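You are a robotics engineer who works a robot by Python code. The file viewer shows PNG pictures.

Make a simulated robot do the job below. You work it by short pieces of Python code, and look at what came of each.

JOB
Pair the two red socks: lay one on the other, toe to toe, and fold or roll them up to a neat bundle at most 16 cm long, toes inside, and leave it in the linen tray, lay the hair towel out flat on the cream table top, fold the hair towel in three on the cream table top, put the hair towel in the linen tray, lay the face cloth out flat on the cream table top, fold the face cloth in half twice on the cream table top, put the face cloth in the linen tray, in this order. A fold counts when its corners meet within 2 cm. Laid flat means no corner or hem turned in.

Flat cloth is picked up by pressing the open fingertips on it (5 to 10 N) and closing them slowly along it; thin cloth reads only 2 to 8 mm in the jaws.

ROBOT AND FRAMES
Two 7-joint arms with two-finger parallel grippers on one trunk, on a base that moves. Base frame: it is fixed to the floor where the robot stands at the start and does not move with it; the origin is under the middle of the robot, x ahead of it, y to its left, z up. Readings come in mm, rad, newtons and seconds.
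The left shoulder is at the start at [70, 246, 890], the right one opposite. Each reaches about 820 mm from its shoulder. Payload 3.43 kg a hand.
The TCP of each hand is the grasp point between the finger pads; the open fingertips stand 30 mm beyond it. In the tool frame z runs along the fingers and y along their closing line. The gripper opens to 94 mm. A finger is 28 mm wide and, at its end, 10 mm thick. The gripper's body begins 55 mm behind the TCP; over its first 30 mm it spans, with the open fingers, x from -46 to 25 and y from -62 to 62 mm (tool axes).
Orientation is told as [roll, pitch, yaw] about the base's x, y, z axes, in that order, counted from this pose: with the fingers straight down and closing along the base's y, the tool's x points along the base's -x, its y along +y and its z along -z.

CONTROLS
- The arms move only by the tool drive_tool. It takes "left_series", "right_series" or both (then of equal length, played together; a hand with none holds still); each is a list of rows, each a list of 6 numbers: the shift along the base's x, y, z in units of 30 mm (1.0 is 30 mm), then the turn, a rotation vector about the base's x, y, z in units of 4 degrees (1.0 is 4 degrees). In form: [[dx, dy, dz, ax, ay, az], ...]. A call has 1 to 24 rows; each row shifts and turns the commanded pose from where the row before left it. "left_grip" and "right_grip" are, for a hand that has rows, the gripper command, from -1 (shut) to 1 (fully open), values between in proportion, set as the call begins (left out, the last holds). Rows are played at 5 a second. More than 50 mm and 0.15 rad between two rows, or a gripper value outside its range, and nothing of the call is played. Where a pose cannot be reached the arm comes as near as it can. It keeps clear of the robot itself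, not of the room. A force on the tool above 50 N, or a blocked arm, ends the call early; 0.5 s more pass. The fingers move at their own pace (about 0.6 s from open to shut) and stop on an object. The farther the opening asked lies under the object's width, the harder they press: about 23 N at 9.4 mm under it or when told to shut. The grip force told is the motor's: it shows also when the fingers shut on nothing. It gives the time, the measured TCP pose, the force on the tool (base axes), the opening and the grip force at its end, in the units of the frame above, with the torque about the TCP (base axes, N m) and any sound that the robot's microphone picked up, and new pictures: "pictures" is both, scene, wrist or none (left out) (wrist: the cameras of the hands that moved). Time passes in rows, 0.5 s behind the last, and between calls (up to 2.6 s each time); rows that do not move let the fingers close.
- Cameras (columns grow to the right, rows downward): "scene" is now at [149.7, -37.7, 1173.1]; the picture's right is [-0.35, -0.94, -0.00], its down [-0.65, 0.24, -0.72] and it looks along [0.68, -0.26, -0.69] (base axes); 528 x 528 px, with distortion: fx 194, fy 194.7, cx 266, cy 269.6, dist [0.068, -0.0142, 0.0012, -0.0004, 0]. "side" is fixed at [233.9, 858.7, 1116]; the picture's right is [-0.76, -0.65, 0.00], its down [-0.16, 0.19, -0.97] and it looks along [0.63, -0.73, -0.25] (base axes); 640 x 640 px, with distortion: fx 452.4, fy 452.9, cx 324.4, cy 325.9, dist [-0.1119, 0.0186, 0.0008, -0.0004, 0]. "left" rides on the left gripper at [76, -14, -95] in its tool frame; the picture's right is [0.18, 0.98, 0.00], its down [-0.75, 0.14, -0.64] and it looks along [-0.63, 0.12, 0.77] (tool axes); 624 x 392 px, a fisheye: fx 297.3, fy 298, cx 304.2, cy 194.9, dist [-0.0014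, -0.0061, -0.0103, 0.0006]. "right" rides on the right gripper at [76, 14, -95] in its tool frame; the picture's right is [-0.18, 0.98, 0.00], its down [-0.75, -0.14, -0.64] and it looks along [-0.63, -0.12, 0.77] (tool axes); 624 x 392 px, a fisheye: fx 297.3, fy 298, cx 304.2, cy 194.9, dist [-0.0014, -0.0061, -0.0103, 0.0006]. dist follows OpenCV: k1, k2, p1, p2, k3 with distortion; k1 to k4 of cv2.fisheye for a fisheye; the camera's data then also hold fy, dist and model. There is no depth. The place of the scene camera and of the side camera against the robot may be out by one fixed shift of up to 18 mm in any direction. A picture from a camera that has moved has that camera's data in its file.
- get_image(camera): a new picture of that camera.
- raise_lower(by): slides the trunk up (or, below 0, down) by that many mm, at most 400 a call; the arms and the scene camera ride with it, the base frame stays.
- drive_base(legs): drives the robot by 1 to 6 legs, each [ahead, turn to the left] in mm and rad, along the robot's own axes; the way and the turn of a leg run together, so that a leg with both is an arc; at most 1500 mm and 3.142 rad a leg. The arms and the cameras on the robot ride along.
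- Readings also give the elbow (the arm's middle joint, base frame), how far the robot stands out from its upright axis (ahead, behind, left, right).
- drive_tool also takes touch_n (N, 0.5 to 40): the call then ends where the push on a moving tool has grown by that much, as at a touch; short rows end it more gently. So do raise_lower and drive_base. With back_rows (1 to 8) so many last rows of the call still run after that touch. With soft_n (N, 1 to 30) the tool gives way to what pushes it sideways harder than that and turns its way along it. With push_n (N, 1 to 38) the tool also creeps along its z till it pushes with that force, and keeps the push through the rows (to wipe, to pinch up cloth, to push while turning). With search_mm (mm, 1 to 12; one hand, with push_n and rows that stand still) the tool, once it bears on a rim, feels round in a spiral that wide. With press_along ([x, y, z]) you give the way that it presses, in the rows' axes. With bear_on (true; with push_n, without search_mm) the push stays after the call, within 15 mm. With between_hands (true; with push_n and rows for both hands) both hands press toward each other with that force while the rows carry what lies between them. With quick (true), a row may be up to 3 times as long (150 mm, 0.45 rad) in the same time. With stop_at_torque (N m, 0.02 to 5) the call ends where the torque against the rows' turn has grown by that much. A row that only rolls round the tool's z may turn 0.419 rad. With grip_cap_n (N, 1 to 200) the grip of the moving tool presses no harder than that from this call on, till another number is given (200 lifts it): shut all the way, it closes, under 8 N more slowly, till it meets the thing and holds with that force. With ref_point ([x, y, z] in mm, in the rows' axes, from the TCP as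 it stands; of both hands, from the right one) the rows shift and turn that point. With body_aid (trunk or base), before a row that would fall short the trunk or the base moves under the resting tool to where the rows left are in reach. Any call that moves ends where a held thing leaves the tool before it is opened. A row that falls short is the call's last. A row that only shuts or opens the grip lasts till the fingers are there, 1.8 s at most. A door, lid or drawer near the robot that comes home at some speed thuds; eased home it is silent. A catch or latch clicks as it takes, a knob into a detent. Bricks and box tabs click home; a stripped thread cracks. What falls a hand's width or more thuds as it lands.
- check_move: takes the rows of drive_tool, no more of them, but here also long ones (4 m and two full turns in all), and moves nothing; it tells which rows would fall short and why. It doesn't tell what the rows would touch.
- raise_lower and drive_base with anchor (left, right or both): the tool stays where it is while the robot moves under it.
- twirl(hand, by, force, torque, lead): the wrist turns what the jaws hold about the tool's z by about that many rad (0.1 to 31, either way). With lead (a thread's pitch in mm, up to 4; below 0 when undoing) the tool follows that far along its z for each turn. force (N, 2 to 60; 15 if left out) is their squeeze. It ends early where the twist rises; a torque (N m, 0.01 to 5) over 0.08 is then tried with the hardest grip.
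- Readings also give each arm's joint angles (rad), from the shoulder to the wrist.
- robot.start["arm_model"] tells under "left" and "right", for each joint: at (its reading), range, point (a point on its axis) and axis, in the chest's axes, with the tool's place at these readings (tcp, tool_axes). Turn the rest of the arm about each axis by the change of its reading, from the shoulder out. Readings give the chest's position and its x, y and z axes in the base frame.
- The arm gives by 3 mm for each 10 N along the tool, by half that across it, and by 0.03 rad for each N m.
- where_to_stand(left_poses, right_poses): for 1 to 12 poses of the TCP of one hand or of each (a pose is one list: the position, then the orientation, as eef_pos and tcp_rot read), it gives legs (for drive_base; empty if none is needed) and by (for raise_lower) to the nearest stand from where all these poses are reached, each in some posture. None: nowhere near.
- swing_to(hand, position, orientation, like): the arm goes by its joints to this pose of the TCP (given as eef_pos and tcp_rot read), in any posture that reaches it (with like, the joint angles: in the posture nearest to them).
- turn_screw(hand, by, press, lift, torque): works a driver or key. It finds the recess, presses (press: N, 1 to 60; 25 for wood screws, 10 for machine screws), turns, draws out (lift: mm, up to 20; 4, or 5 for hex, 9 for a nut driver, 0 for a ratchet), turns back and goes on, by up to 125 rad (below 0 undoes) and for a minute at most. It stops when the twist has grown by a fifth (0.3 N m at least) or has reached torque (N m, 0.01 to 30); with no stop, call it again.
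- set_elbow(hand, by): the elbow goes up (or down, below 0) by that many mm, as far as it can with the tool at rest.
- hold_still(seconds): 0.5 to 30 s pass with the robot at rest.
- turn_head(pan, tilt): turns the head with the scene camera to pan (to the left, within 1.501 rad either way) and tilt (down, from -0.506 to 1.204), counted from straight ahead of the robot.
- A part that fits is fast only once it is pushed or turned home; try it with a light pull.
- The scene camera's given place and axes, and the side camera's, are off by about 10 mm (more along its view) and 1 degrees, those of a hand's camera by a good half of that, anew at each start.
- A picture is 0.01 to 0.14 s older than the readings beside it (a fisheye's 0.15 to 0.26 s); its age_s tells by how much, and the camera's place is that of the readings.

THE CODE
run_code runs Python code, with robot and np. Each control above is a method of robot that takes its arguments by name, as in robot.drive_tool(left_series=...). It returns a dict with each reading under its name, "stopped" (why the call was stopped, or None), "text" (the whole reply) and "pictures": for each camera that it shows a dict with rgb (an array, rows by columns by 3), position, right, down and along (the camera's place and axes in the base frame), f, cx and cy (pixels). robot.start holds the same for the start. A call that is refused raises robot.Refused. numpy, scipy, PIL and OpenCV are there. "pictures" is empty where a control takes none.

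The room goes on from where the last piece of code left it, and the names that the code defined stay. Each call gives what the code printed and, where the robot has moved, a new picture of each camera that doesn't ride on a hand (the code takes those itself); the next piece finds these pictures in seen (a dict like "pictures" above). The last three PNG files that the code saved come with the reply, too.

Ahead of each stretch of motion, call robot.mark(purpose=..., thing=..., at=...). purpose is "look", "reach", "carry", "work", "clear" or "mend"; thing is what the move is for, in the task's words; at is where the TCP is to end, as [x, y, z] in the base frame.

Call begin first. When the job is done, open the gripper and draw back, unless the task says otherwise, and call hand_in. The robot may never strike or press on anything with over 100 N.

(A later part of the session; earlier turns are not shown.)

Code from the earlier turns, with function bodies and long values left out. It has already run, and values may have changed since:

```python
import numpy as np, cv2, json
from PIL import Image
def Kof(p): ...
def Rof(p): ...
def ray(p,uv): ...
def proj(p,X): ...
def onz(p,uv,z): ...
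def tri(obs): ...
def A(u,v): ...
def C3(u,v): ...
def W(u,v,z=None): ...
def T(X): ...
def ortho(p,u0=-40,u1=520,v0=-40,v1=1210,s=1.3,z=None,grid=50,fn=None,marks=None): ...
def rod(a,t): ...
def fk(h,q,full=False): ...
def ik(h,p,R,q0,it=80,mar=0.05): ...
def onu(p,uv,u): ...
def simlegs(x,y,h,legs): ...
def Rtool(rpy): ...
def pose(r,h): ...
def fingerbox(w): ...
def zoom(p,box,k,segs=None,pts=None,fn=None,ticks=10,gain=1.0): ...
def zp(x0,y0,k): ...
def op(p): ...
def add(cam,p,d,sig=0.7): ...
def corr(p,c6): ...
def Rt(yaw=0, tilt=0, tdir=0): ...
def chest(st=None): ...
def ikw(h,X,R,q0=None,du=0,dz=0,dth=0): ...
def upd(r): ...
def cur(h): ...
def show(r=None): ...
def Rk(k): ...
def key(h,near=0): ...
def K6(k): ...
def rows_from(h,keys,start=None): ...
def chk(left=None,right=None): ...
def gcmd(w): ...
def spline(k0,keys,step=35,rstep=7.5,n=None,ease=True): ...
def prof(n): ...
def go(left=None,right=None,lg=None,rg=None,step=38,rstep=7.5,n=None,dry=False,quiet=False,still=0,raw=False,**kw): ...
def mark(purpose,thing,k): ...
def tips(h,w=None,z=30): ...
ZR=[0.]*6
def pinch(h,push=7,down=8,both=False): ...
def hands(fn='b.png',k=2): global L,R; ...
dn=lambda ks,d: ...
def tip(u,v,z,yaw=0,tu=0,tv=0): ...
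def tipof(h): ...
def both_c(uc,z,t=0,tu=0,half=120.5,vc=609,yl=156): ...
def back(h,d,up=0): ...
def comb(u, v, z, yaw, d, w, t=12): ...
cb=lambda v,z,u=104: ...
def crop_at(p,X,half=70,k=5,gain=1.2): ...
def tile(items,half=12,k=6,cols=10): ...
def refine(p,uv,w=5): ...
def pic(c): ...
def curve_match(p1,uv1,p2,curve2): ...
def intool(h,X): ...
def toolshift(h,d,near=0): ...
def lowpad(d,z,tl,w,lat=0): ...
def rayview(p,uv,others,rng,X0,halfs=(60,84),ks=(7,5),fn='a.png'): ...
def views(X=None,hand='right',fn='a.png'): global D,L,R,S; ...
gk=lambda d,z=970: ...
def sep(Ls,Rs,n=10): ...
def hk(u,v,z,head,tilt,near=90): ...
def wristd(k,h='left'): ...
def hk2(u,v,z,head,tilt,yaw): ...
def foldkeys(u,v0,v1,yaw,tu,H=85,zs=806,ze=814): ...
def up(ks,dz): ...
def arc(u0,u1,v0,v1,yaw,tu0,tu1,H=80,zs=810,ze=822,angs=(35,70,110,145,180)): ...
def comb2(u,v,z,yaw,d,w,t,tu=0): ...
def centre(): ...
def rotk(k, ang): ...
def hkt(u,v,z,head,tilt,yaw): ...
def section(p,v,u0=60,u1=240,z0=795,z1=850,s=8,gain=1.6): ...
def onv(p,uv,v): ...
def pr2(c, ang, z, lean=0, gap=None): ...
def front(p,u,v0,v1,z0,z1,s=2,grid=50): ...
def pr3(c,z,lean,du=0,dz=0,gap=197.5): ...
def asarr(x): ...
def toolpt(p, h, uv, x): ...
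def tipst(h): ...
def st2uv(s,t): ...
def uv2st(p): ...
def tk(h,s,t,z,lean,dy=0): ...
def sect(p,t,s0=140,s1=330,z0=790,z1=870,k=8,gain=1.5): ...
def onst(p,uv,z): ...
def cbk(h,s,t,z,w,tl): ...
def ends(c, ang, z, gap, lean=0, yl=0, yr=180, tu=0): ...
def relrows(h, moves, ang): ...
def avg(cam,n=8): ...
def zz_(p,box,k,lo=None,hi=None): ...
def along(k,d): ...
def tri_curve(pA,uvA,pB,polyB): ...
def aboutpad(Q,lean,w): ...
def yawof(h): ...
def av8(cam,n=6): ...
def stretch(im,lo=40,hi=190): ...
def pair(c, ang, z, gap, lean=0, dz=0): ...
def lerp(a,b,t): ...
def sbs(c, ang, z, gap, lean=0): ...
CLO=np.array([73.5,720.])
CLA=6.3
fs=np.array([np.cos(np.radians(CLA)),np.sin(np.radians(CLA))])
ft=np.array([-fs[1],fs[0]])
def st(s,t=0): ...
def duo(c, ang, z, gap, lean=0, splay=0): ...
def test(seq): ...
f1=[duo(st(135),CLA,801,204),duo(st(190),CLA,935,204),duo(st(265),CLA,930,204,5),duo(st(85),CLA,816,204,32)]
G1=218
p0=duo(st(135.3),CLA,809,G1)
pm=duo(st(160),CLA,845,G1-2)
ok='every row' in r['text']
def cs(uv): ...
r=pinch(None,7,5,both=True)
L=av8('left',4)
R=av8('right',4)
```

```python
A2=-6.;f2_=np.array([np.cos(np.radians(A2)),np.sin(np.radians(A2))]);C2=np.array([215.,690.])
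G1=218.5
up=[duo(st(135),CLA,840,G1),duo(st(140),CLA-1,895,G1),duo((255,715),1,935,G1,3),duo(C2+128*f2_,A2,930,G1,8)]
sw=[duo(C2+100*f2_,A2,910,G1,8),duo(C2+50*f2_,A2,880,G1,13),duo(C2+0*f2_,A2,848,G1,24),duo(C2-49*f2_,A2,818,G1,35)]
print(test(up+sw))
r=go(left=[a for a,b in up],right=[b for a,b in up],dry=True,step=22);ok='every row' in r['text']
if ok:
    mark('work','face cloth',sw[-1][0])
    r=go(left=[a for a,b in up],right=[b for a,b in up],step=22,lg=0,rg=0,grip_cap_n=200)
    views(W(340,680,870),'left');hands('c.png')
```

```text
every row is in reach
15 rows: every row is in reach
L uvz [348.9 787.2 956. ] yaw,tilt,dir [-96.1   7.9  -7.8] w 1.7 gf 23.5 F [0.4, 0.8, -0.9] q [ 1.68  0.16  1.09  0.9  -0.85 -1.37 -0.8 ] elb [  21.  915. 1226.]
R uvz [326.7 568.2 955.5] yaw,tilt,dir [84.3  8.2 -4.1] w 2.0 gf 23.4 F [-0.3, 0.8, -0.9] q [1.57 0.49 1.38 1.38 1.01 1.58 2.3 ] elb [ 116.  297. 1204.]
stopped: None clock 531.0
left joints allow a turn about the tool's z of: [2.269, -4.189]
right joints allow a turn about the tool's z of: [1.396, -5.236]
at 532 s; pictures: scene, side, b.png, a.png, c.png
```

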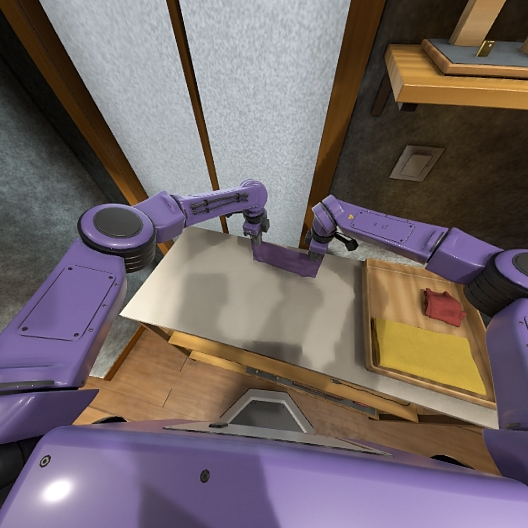

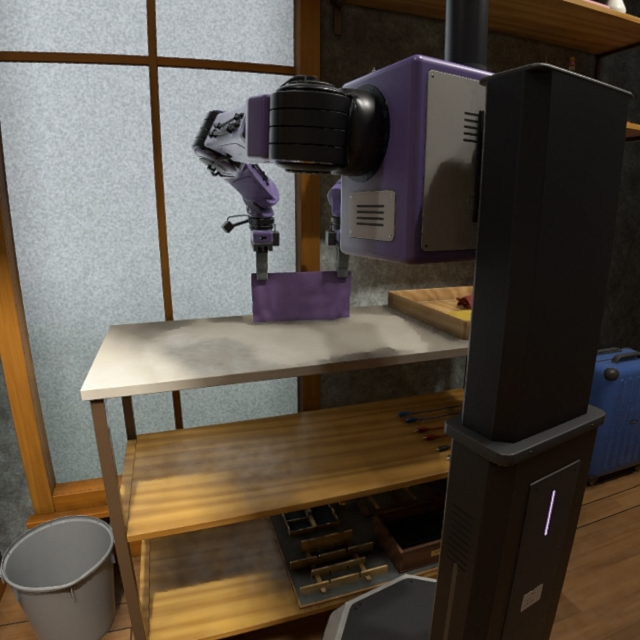

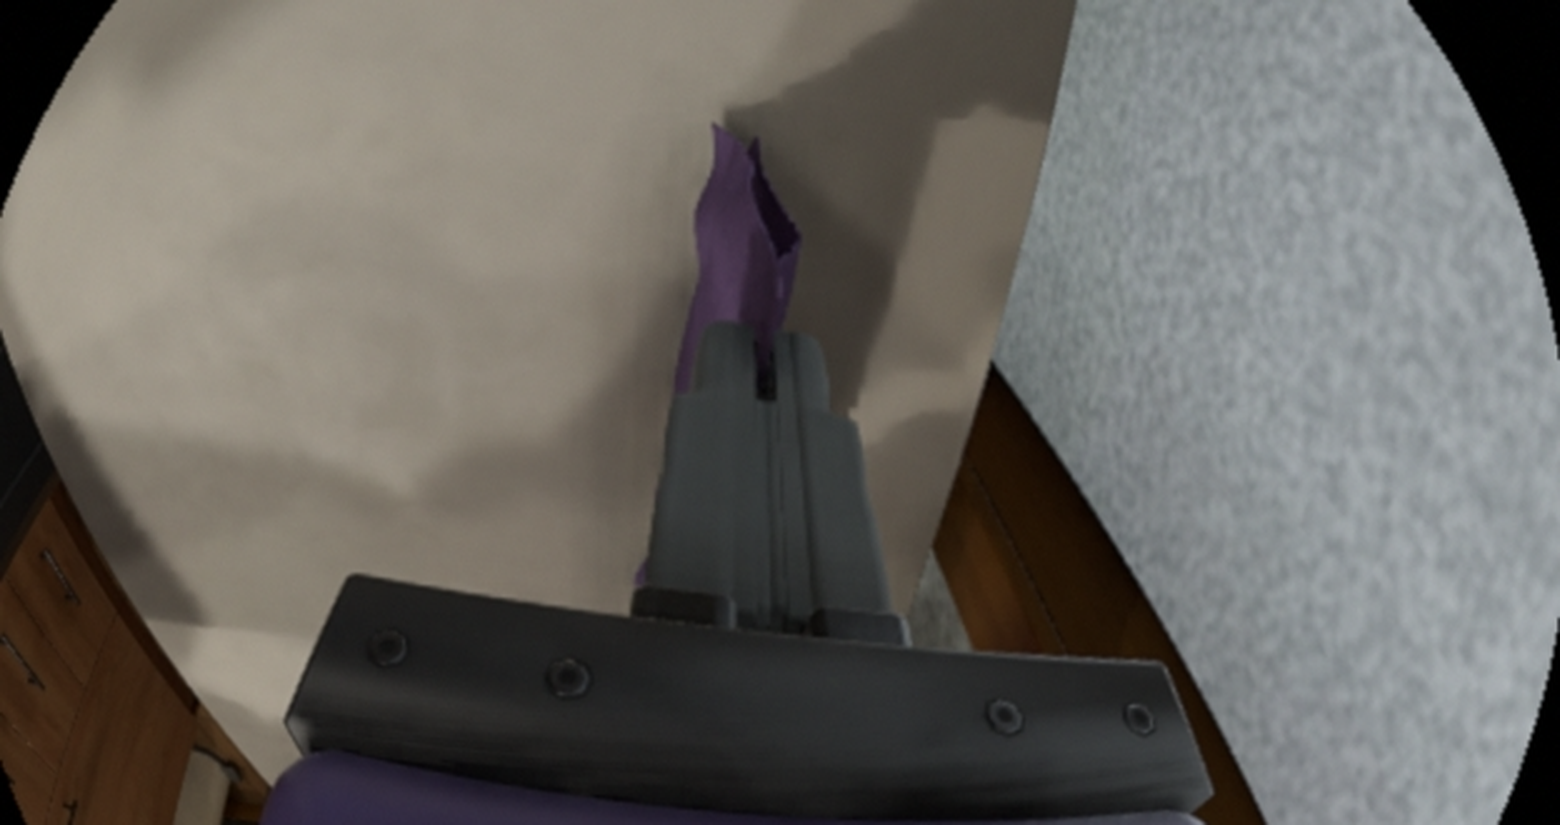

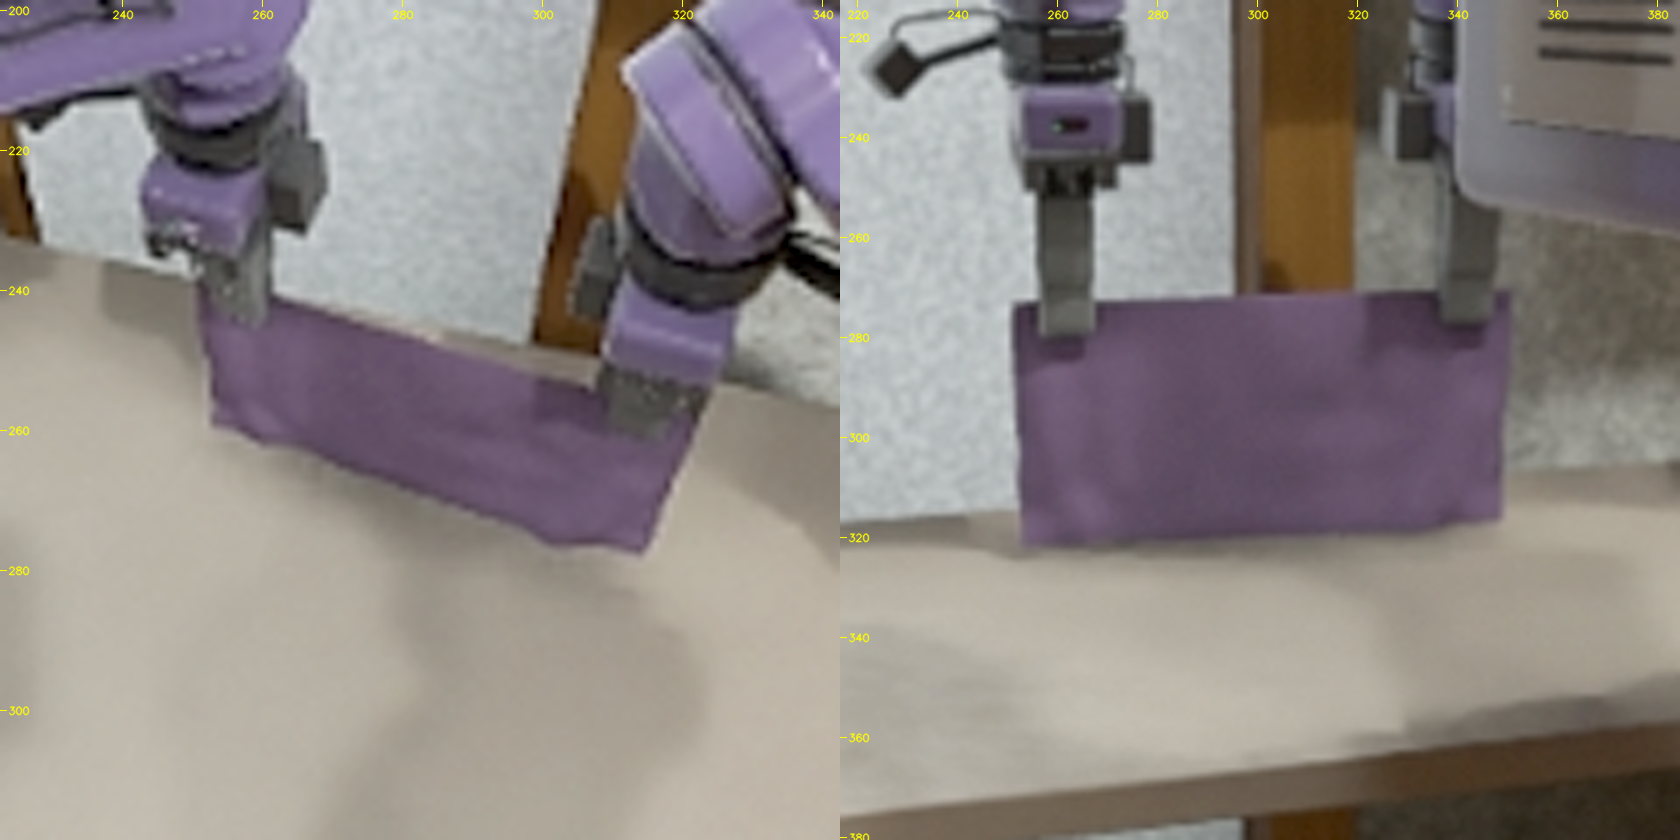

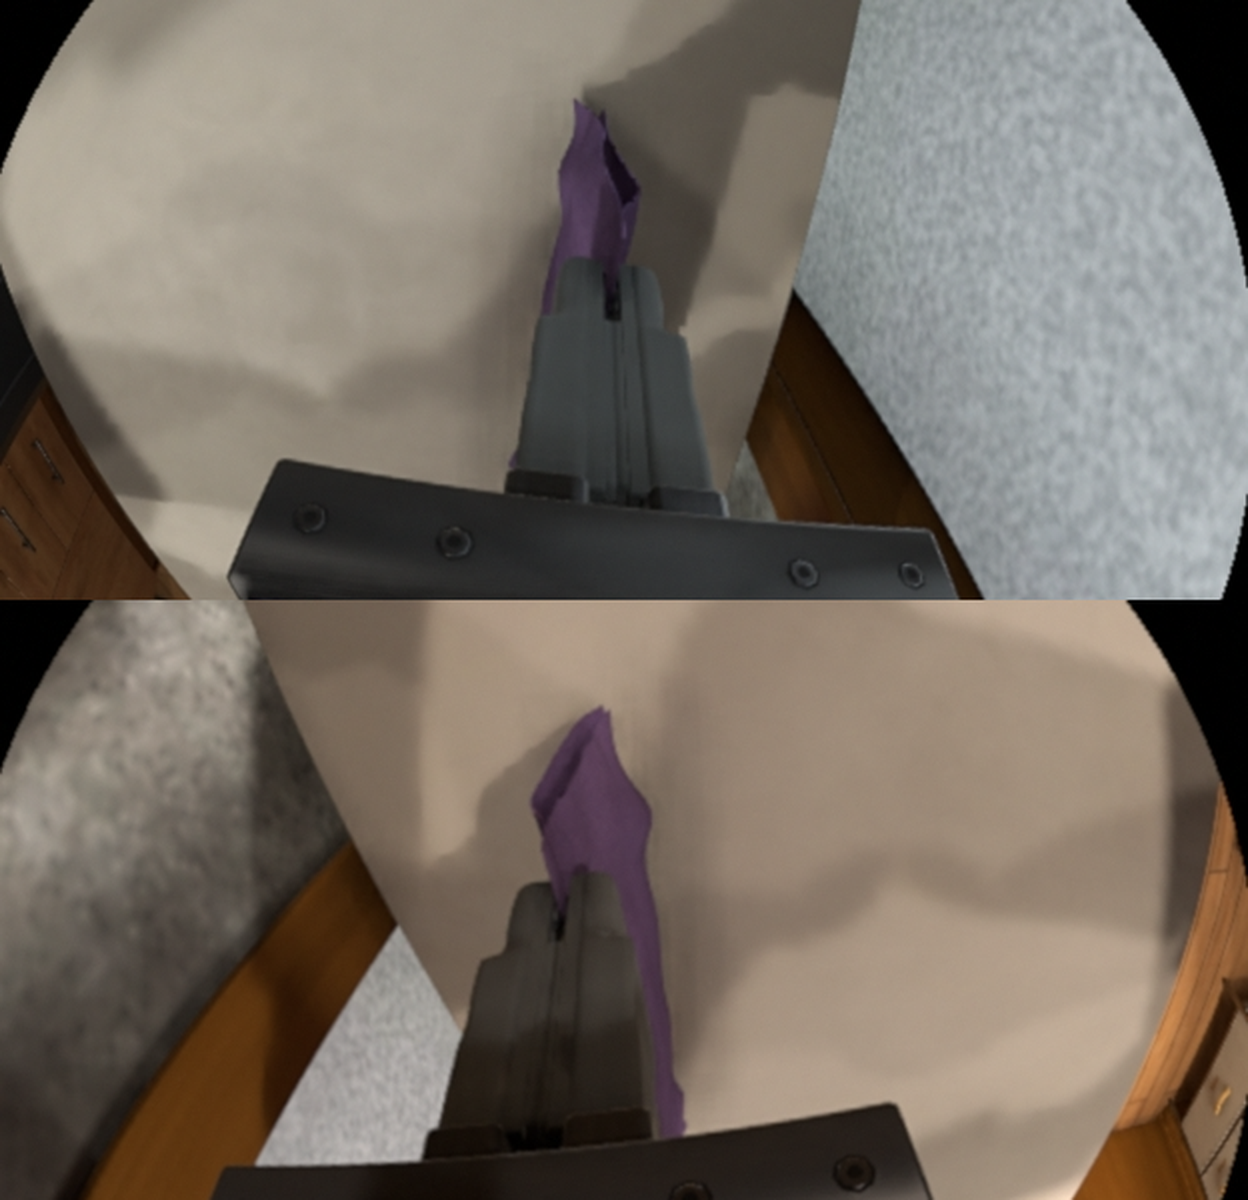

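```python
r=go(left=[a for a,b in sw],right=[b for a,b in sw],dry=True,step=19,rstep=5);ok='every row' in r['text']
if ok:
    r=go(left=[a for a,b in sw],right=[b for a,b in sw],step=19,rstep=5)
    views(W(220,690,810),'left');hands('c.png')
    L=av8('left',3);R=av8('right',3)
    Image.fromarray(np.hstack([ortho(L,120,330,700,860,4.5,804),ortho(R,120,330,520,680,4.5,804)])).save('b.png')
```

```text
14 rows: every row is in reach
L uvz [161.8 804.3 843.1] yaw,tilt,dir [-95.9  34.7  -5.7] w 1.7 gf 22.5 F [1.0, 0.0, 0.1] q [ 1.66  0.7   0.81  2.05 -2.42 -0.95  0.36] elb [ -58. 1050. 1210.]
R uvz [137.  588.5 842.7] yaw,tilt,dir [84.  35.  -6.2] w 2.0 gf 22.9 F [0.6, 0.7, 0.1] q [ 1.21  0.5   1.24  2.04 -0.13  1.89  3.01] elb [  91.  286. 1108.]
stopped: None clock 535.2
left joints allow a turn about the tool's z of: [4.363, -3.665]
right joints allow a turn about the tool's z of: [1.222, -4.538]
at 535 s; pictures: scene, side, a.png, c.png, b.png
```

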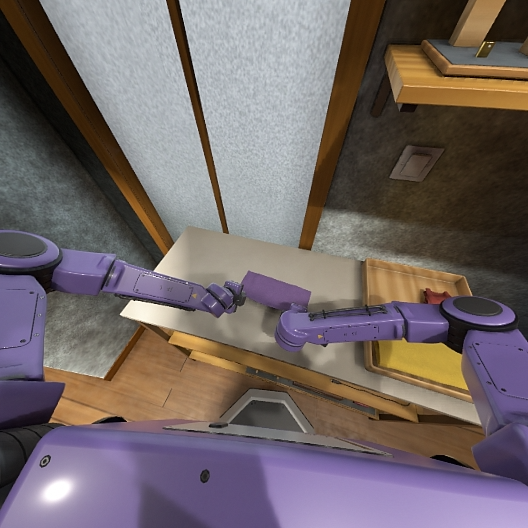

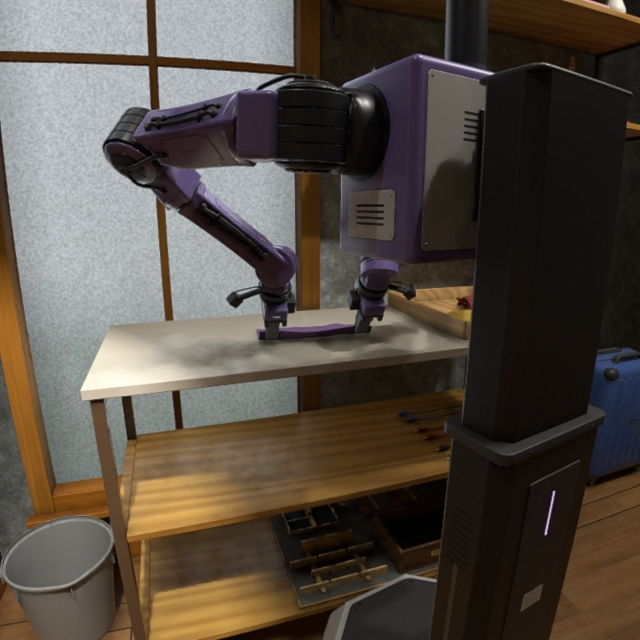

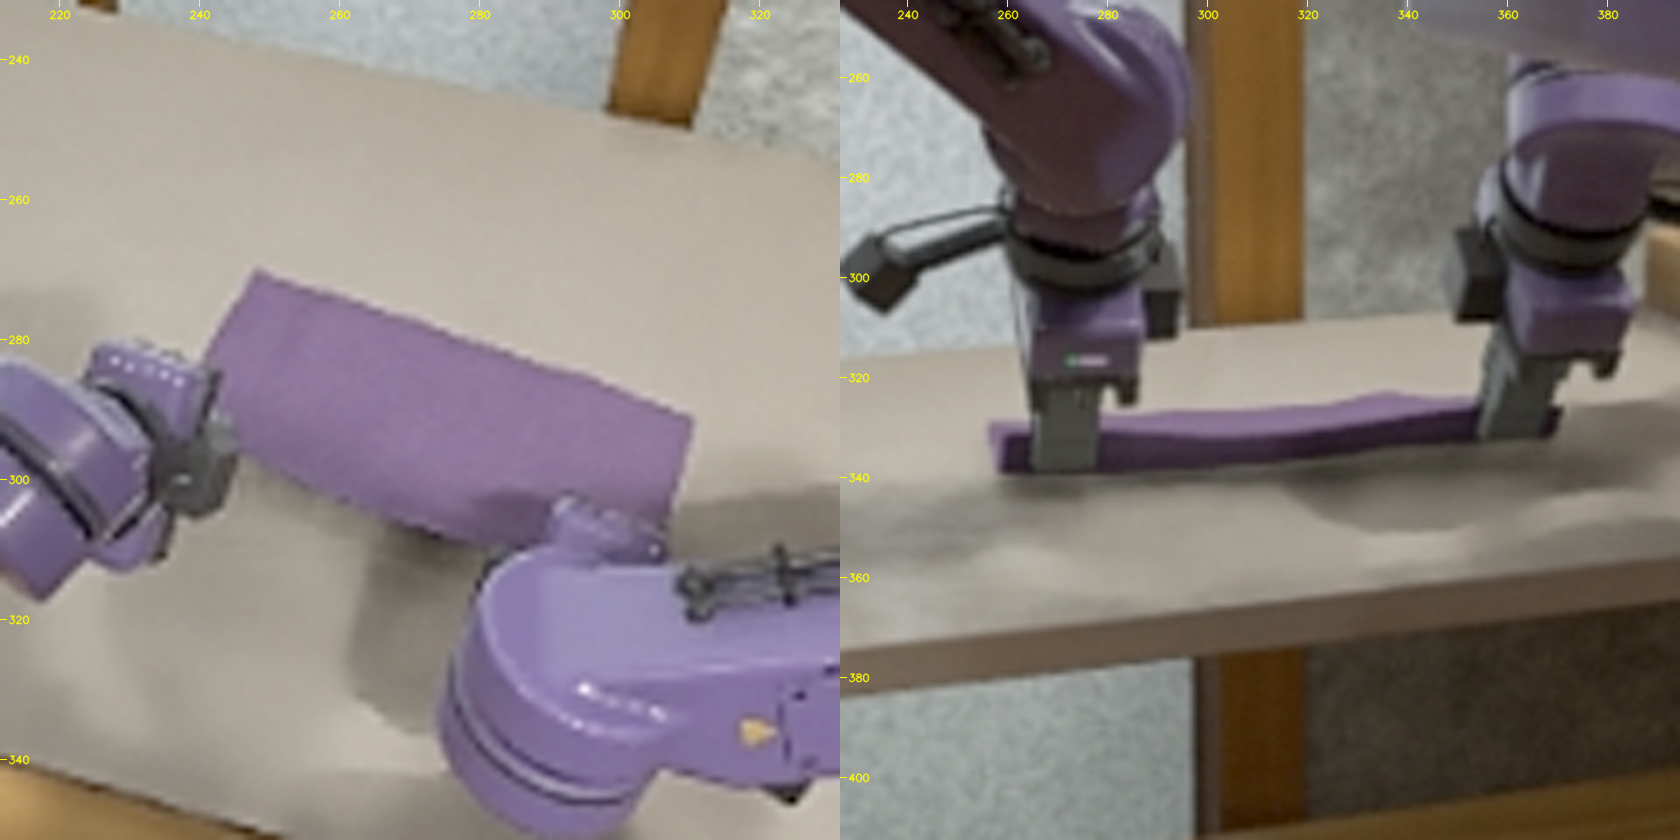

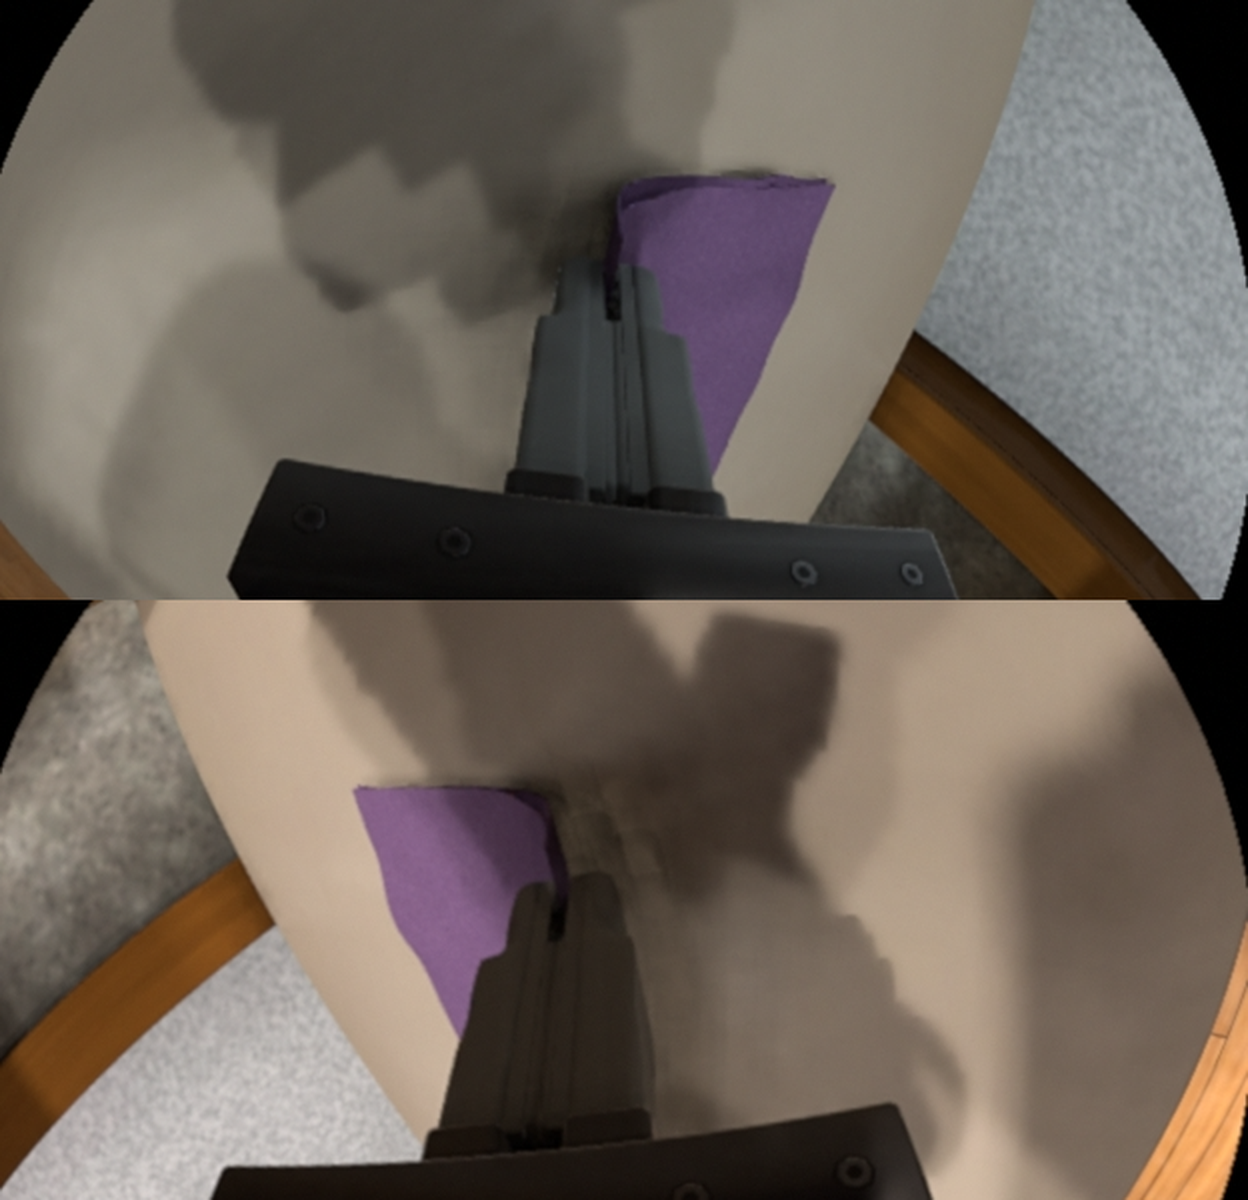

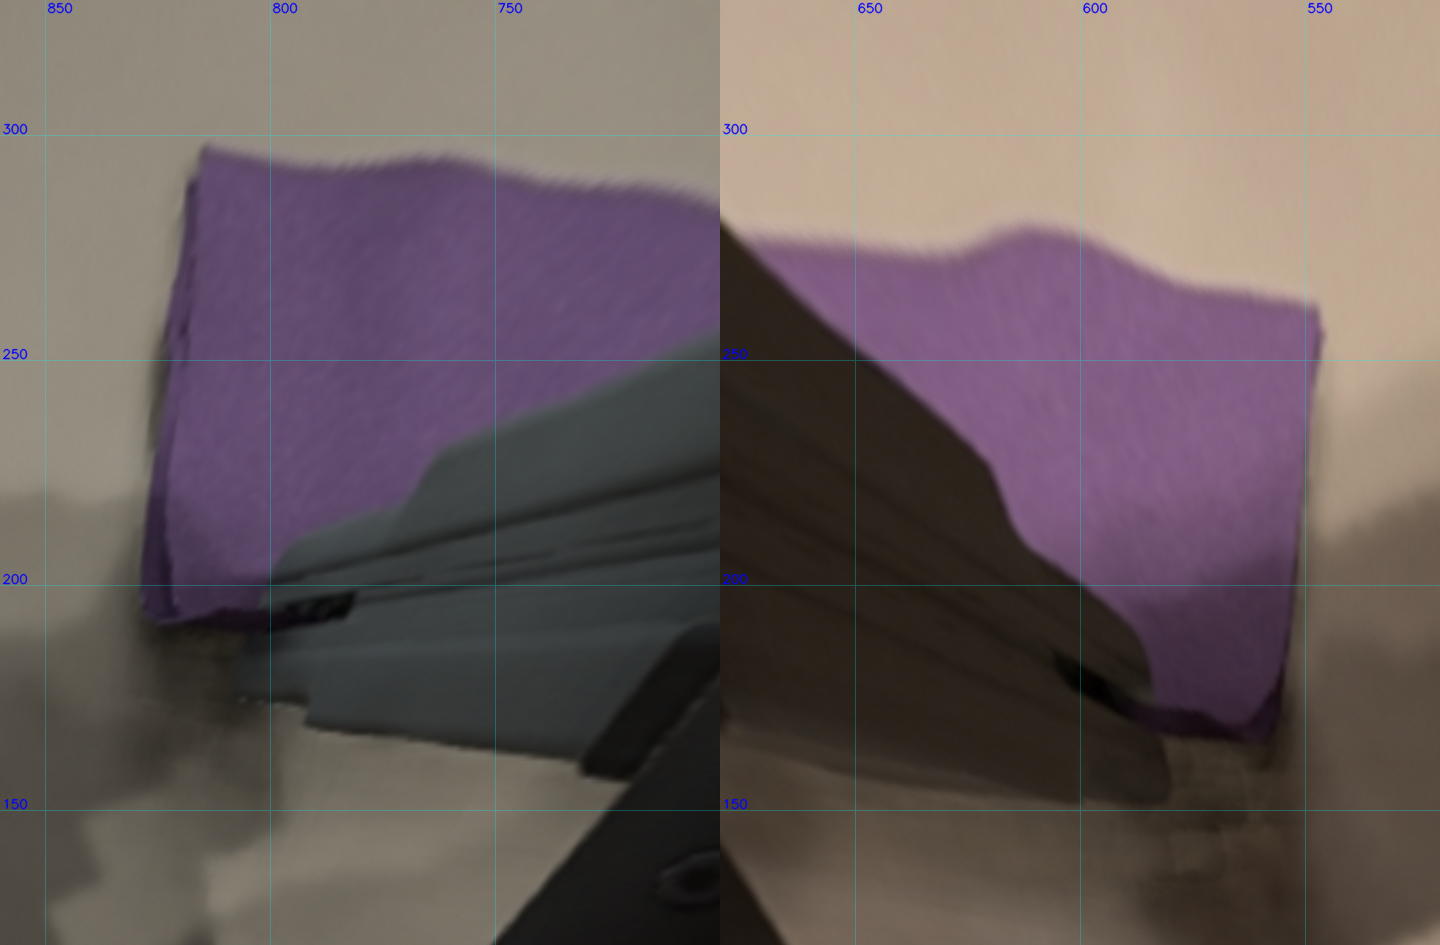

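```python
k0l=key('left',-90);k0r=key('right',90)
d_=np.r_[-f2_*0.68,0.73,0,0,0]
Ls=[k0l+14*d_,k0l+42*d_,np.array([125,800,935,-62,8,0.])];Rs=[k0r+14*d_,k0r+42*d_,np.array([175,565,945,118,8,0.])]
r=go(left=Ls,right=Rs,dry=True,step=24);ok='every row' in r['text']
if ok:
    mark('clear','face cloth',Ls[-1])
    upd(robot.drive_tool(left_series=[ZR],right_series=[ZR],left_grip=gcmd(27),right_grip=gcmd(27)))
    r=go(left=Ls,right=Rs,step=24)
    upd(robot.hold_still(seconds=1.0))
    S=av8('scene',10);D=av8('side',10);L=av8('left',4);R=av8('right',4)
    Image.fromarray(stretch(ortho(S,100,340,520,860,4,804),30,200)).save('a.png')
    Image.fromarray(zoom(D,(235,305,395,360),9,gain=1.2)).save('b.png')
    Image.fromarray(np.hstack([ortho(L,110,330,690,860,4.5,804),ortho(R,110,330,520,690,4.5,804)])).save('c.png')
```

```text
13 rows: every row is in reach
L uvz [124.1 800.1 934.9] yaw,tilt,dir [-62.3   8.2   1.2] w 27.2 gf 0.0 F [0.2, 0.4, -0.4] q [ 1.98  0.68  0.88  2.08 -1.32 -1.17  0.4 ] elb [ -64. 1045. 1288.]
R uvz [174.9 565.6 945.2] yaw,tilt,dir [117.7   8.   -1. ] w 27.0 gf 0.0 F [-0.4, -0.4, 0.5] q [1.28 0.7  1.65 2.   0.58 1.88 1.95] elb [  85.  235. 1146.]
stopped: None clock 539.1
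left joints allow a turn about the tool's z of: [3.491, -4.014]
right joints allow a turn about the tool's z of: [2.094, -5.236]
at 540 s; pictures: scene, side, a.png, b.png, c.png
```

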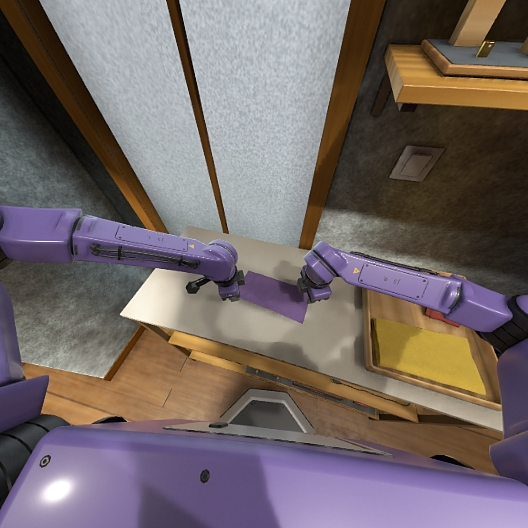

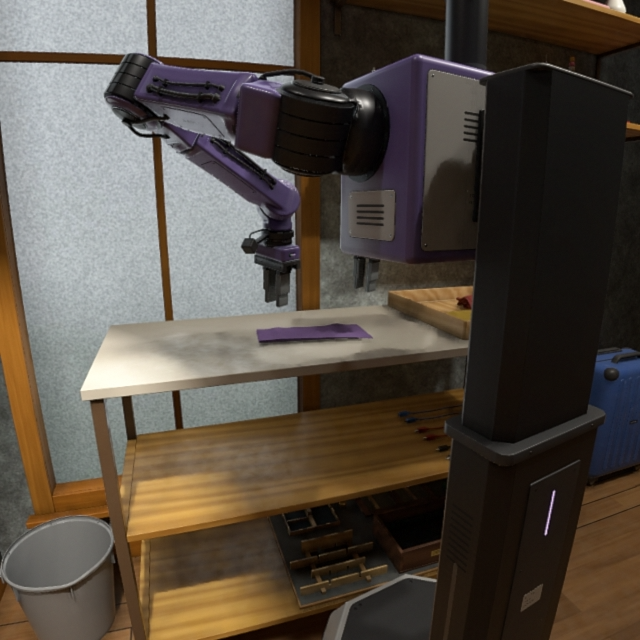

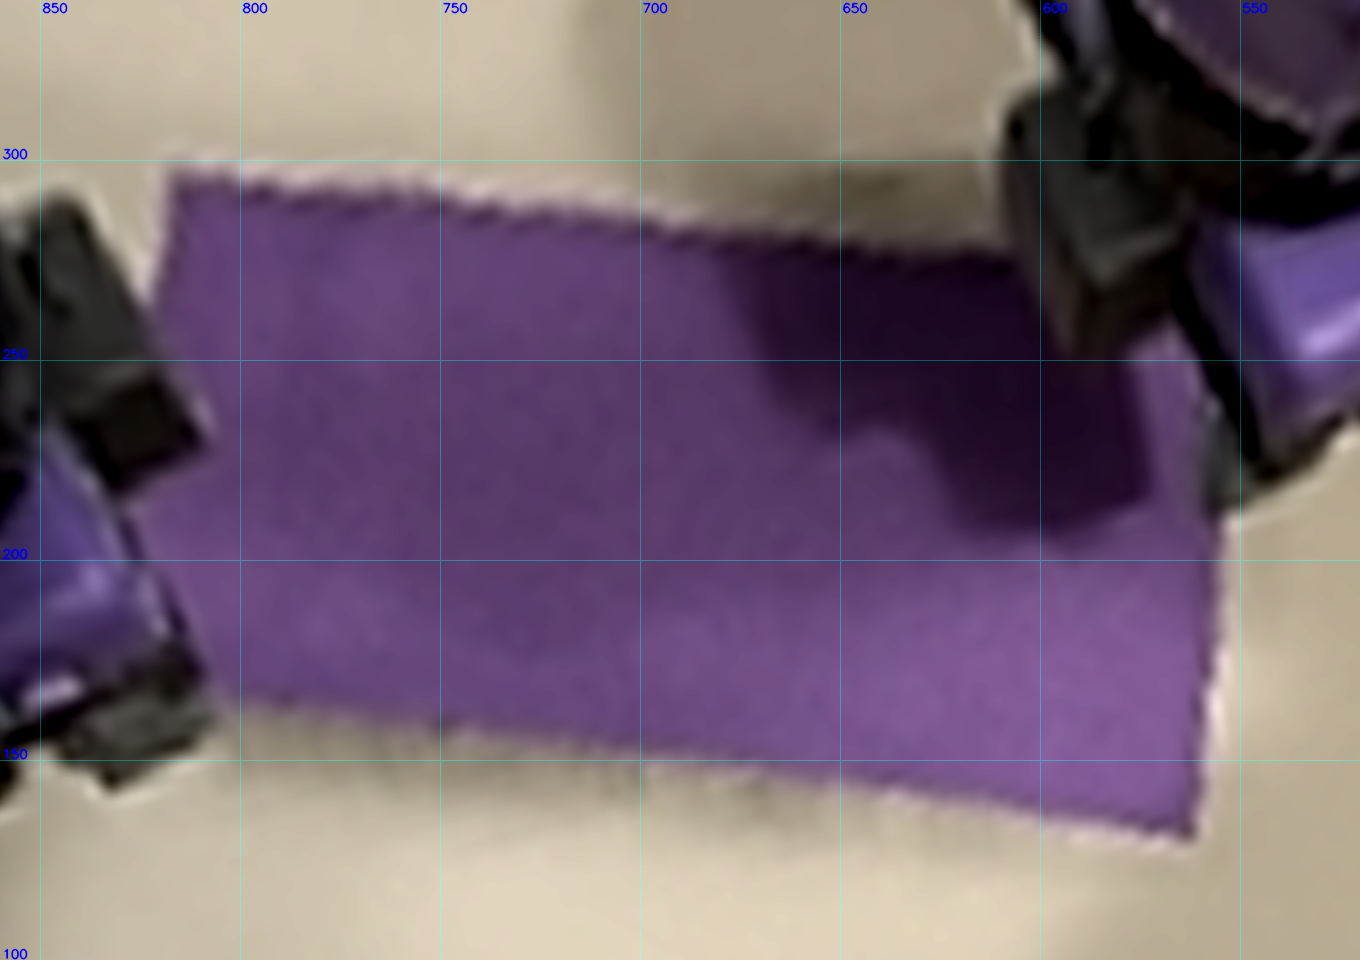

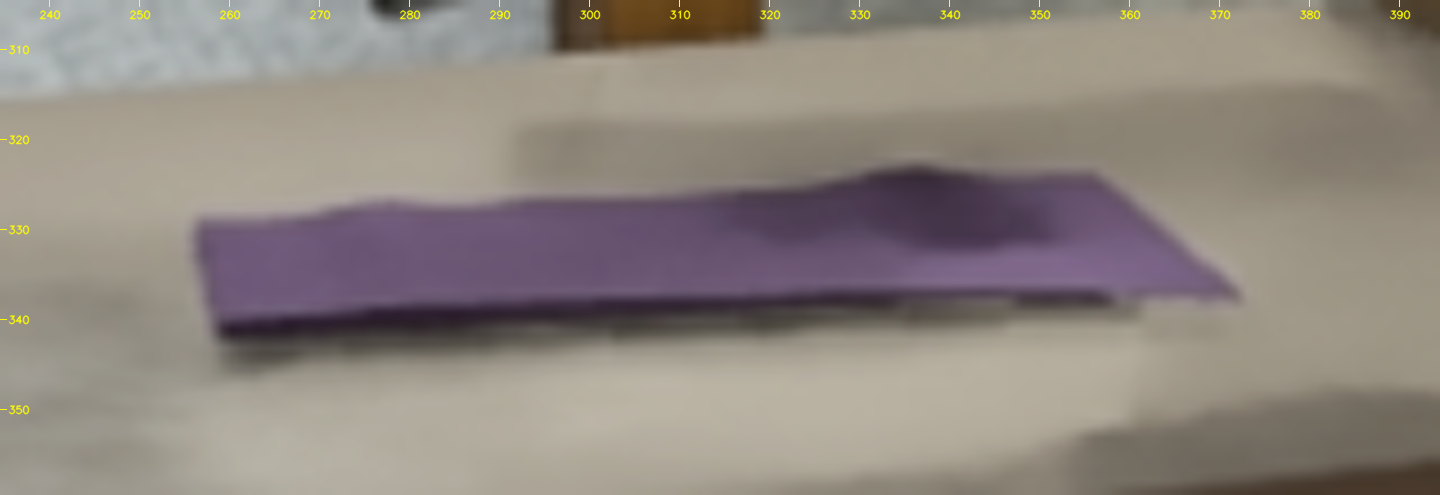

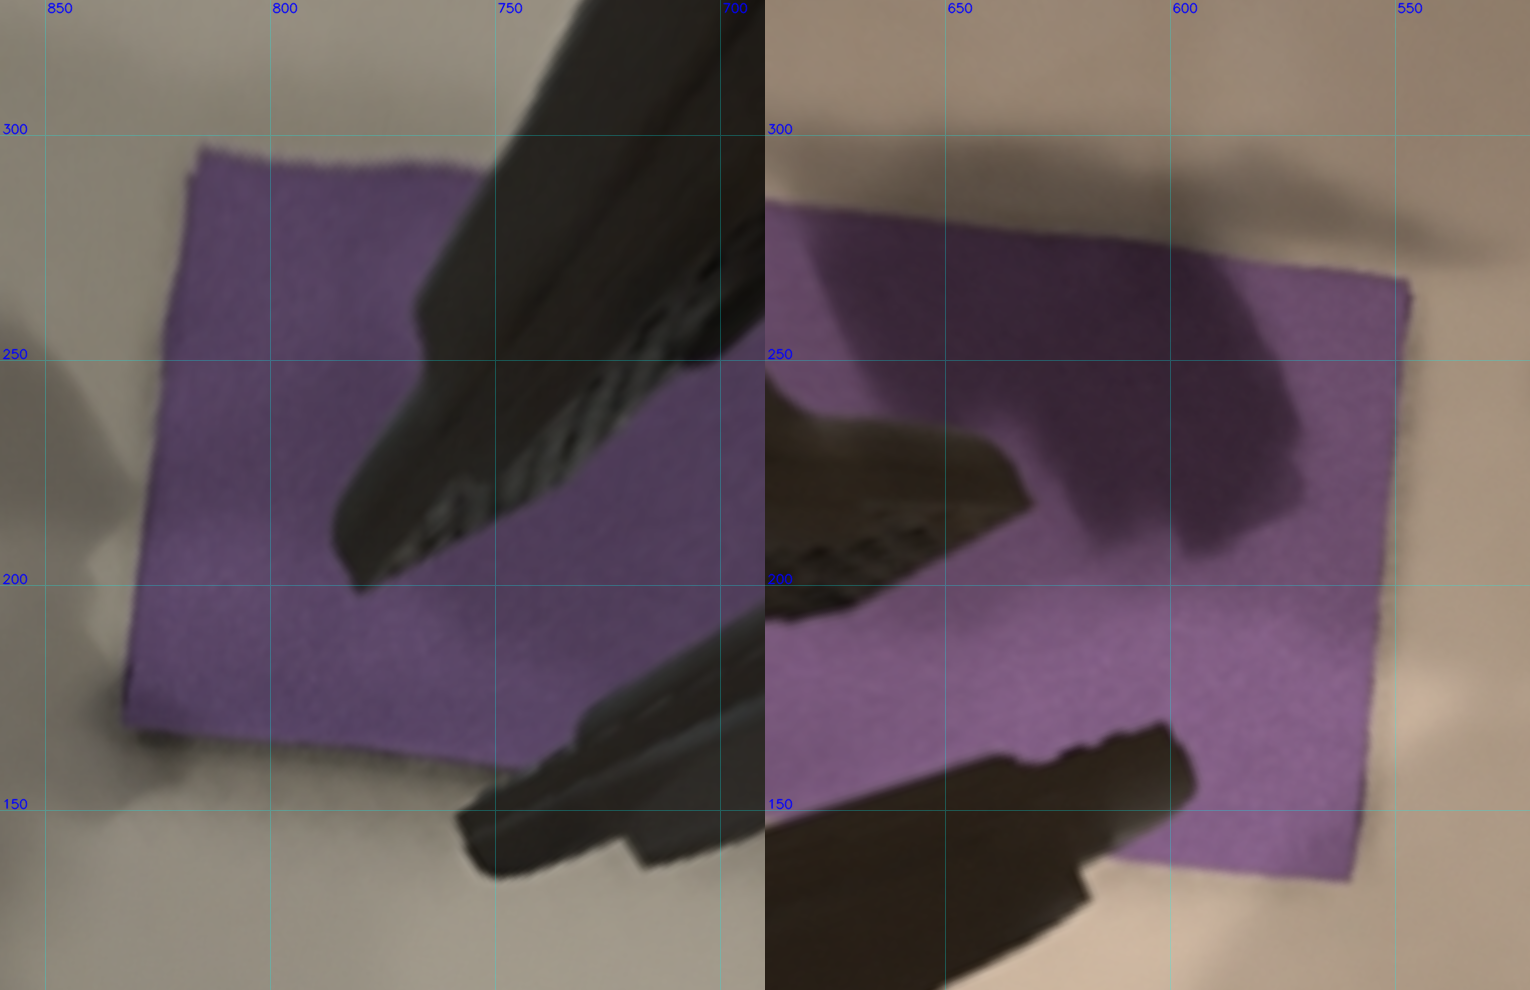

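```python
CLA=-6.5;CLO=np.array([216.6,688.9])
fs=np.array([np.cos(np.radians(CLA)),np.sin(np.radians(CLA))]);ft=np.array([-fs[1],fs[0]])
G2=98.;cp=st(-1.5,4.5);F2=CLA+90
up2=[duo(cp,F2,845,G2,0,3),duo(cp+[10,-15],F2-12,900,G2,0,4),duo((270,640),40,938,G2,0,4),duo((325,600),0,930,G2,6,4)]
for sp in (1,2,3):
    q=[duo(cp+[-15,-2],58,895,175,0,2),duo(cp,F2,850,112,0,sp),duo(cp,F2,803,G2,0,sp)]
    print(sp,test(q+up2))
```

```text
1 every row is in reach
2 every row is in reach
3 every row is in reach
at 540 s; pictures: scene, side
```

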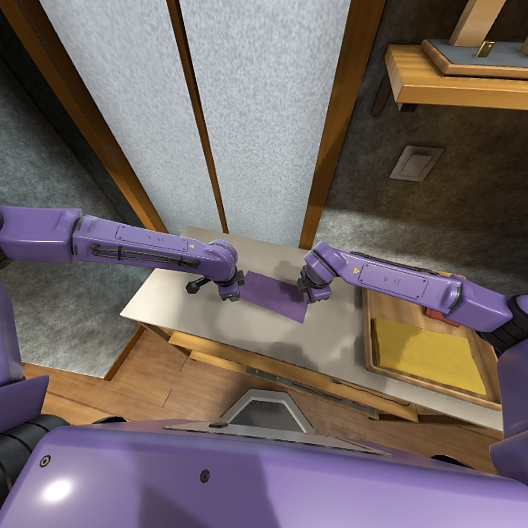

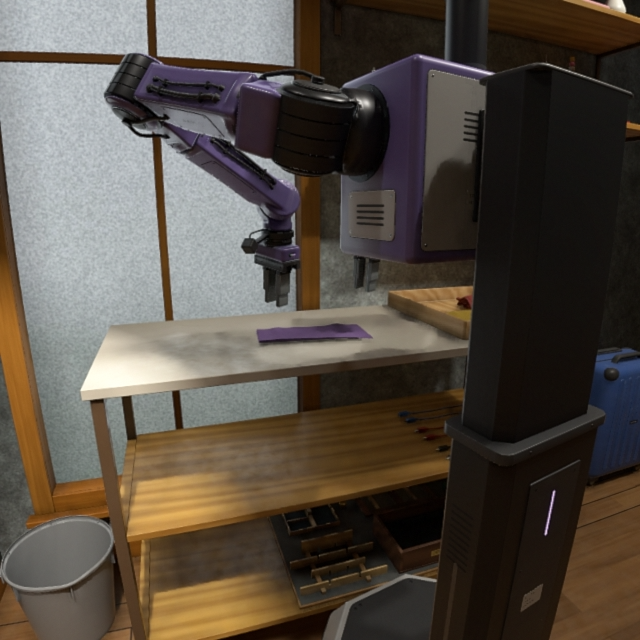

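```python
q=[duo(cp+[-20,-2],56,890,175,0,2),duo(cp,F2-1,845,108,0,2),duo(cp,F2,813,G2,0,2)]
r=go(left=[a for a,b in q],right=[b for a,b in q],dry=True,step=26,rstep=6.5);ok='every row' in r['text']
if ok:
    mark('reach','face cloth',q[-1][0]-[0,0,10,0,0,0])
    r=go(left=[a for a,b in q],right=[b for a,b in q],lg=46,rg=46,step=26,rstep=6.5)
    print(cs(T(cur('left')[0]+30*cur('left')[1][:,2])),cs(T(cur('right')[0]+30*cur('right')[1][:,2])))
    L=av8('left',4);R=av8('right',4)
    Image.fromarray(np.vstack([ortho(L,110,240,530,850,4.5,805),ortho(R,190,320,530,850,4.5,805)])).save('c.png')
```

```text
13 rows: every row is in reach
L uvz [167.1 699.6 842.1] yaw,tilt,dir [-6.5  1.8 -6.5] w 46.1 gf 0.1 F [0.0, -0.1, -0.9] q [ 1.76  0.18  0.84  1.62 -1.13 -1.    1.29] elb [  19.  923. 1242.]
R uvz [265.9 687.2 842.1] yaw,tilt,dir [173.7   2.1 180. ] w 46.2 gf 0.1 F [-0.1, 0.8, -0.3] q [1.26 0.09 1.52 0.98 0.91 1.61 0.72] elb [ 104.  411. 1117.]
stopped: None clock 543.2
left joints allow a turn about the tool's z of: [4.363, -2.443]
right joints allow a turn about the tool's z of: [2.443, -2.967]
[-49.42943304   5.00327486] [48.08474475  3.80289584]
at 543 s; pictures: scene, side, c.png
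```

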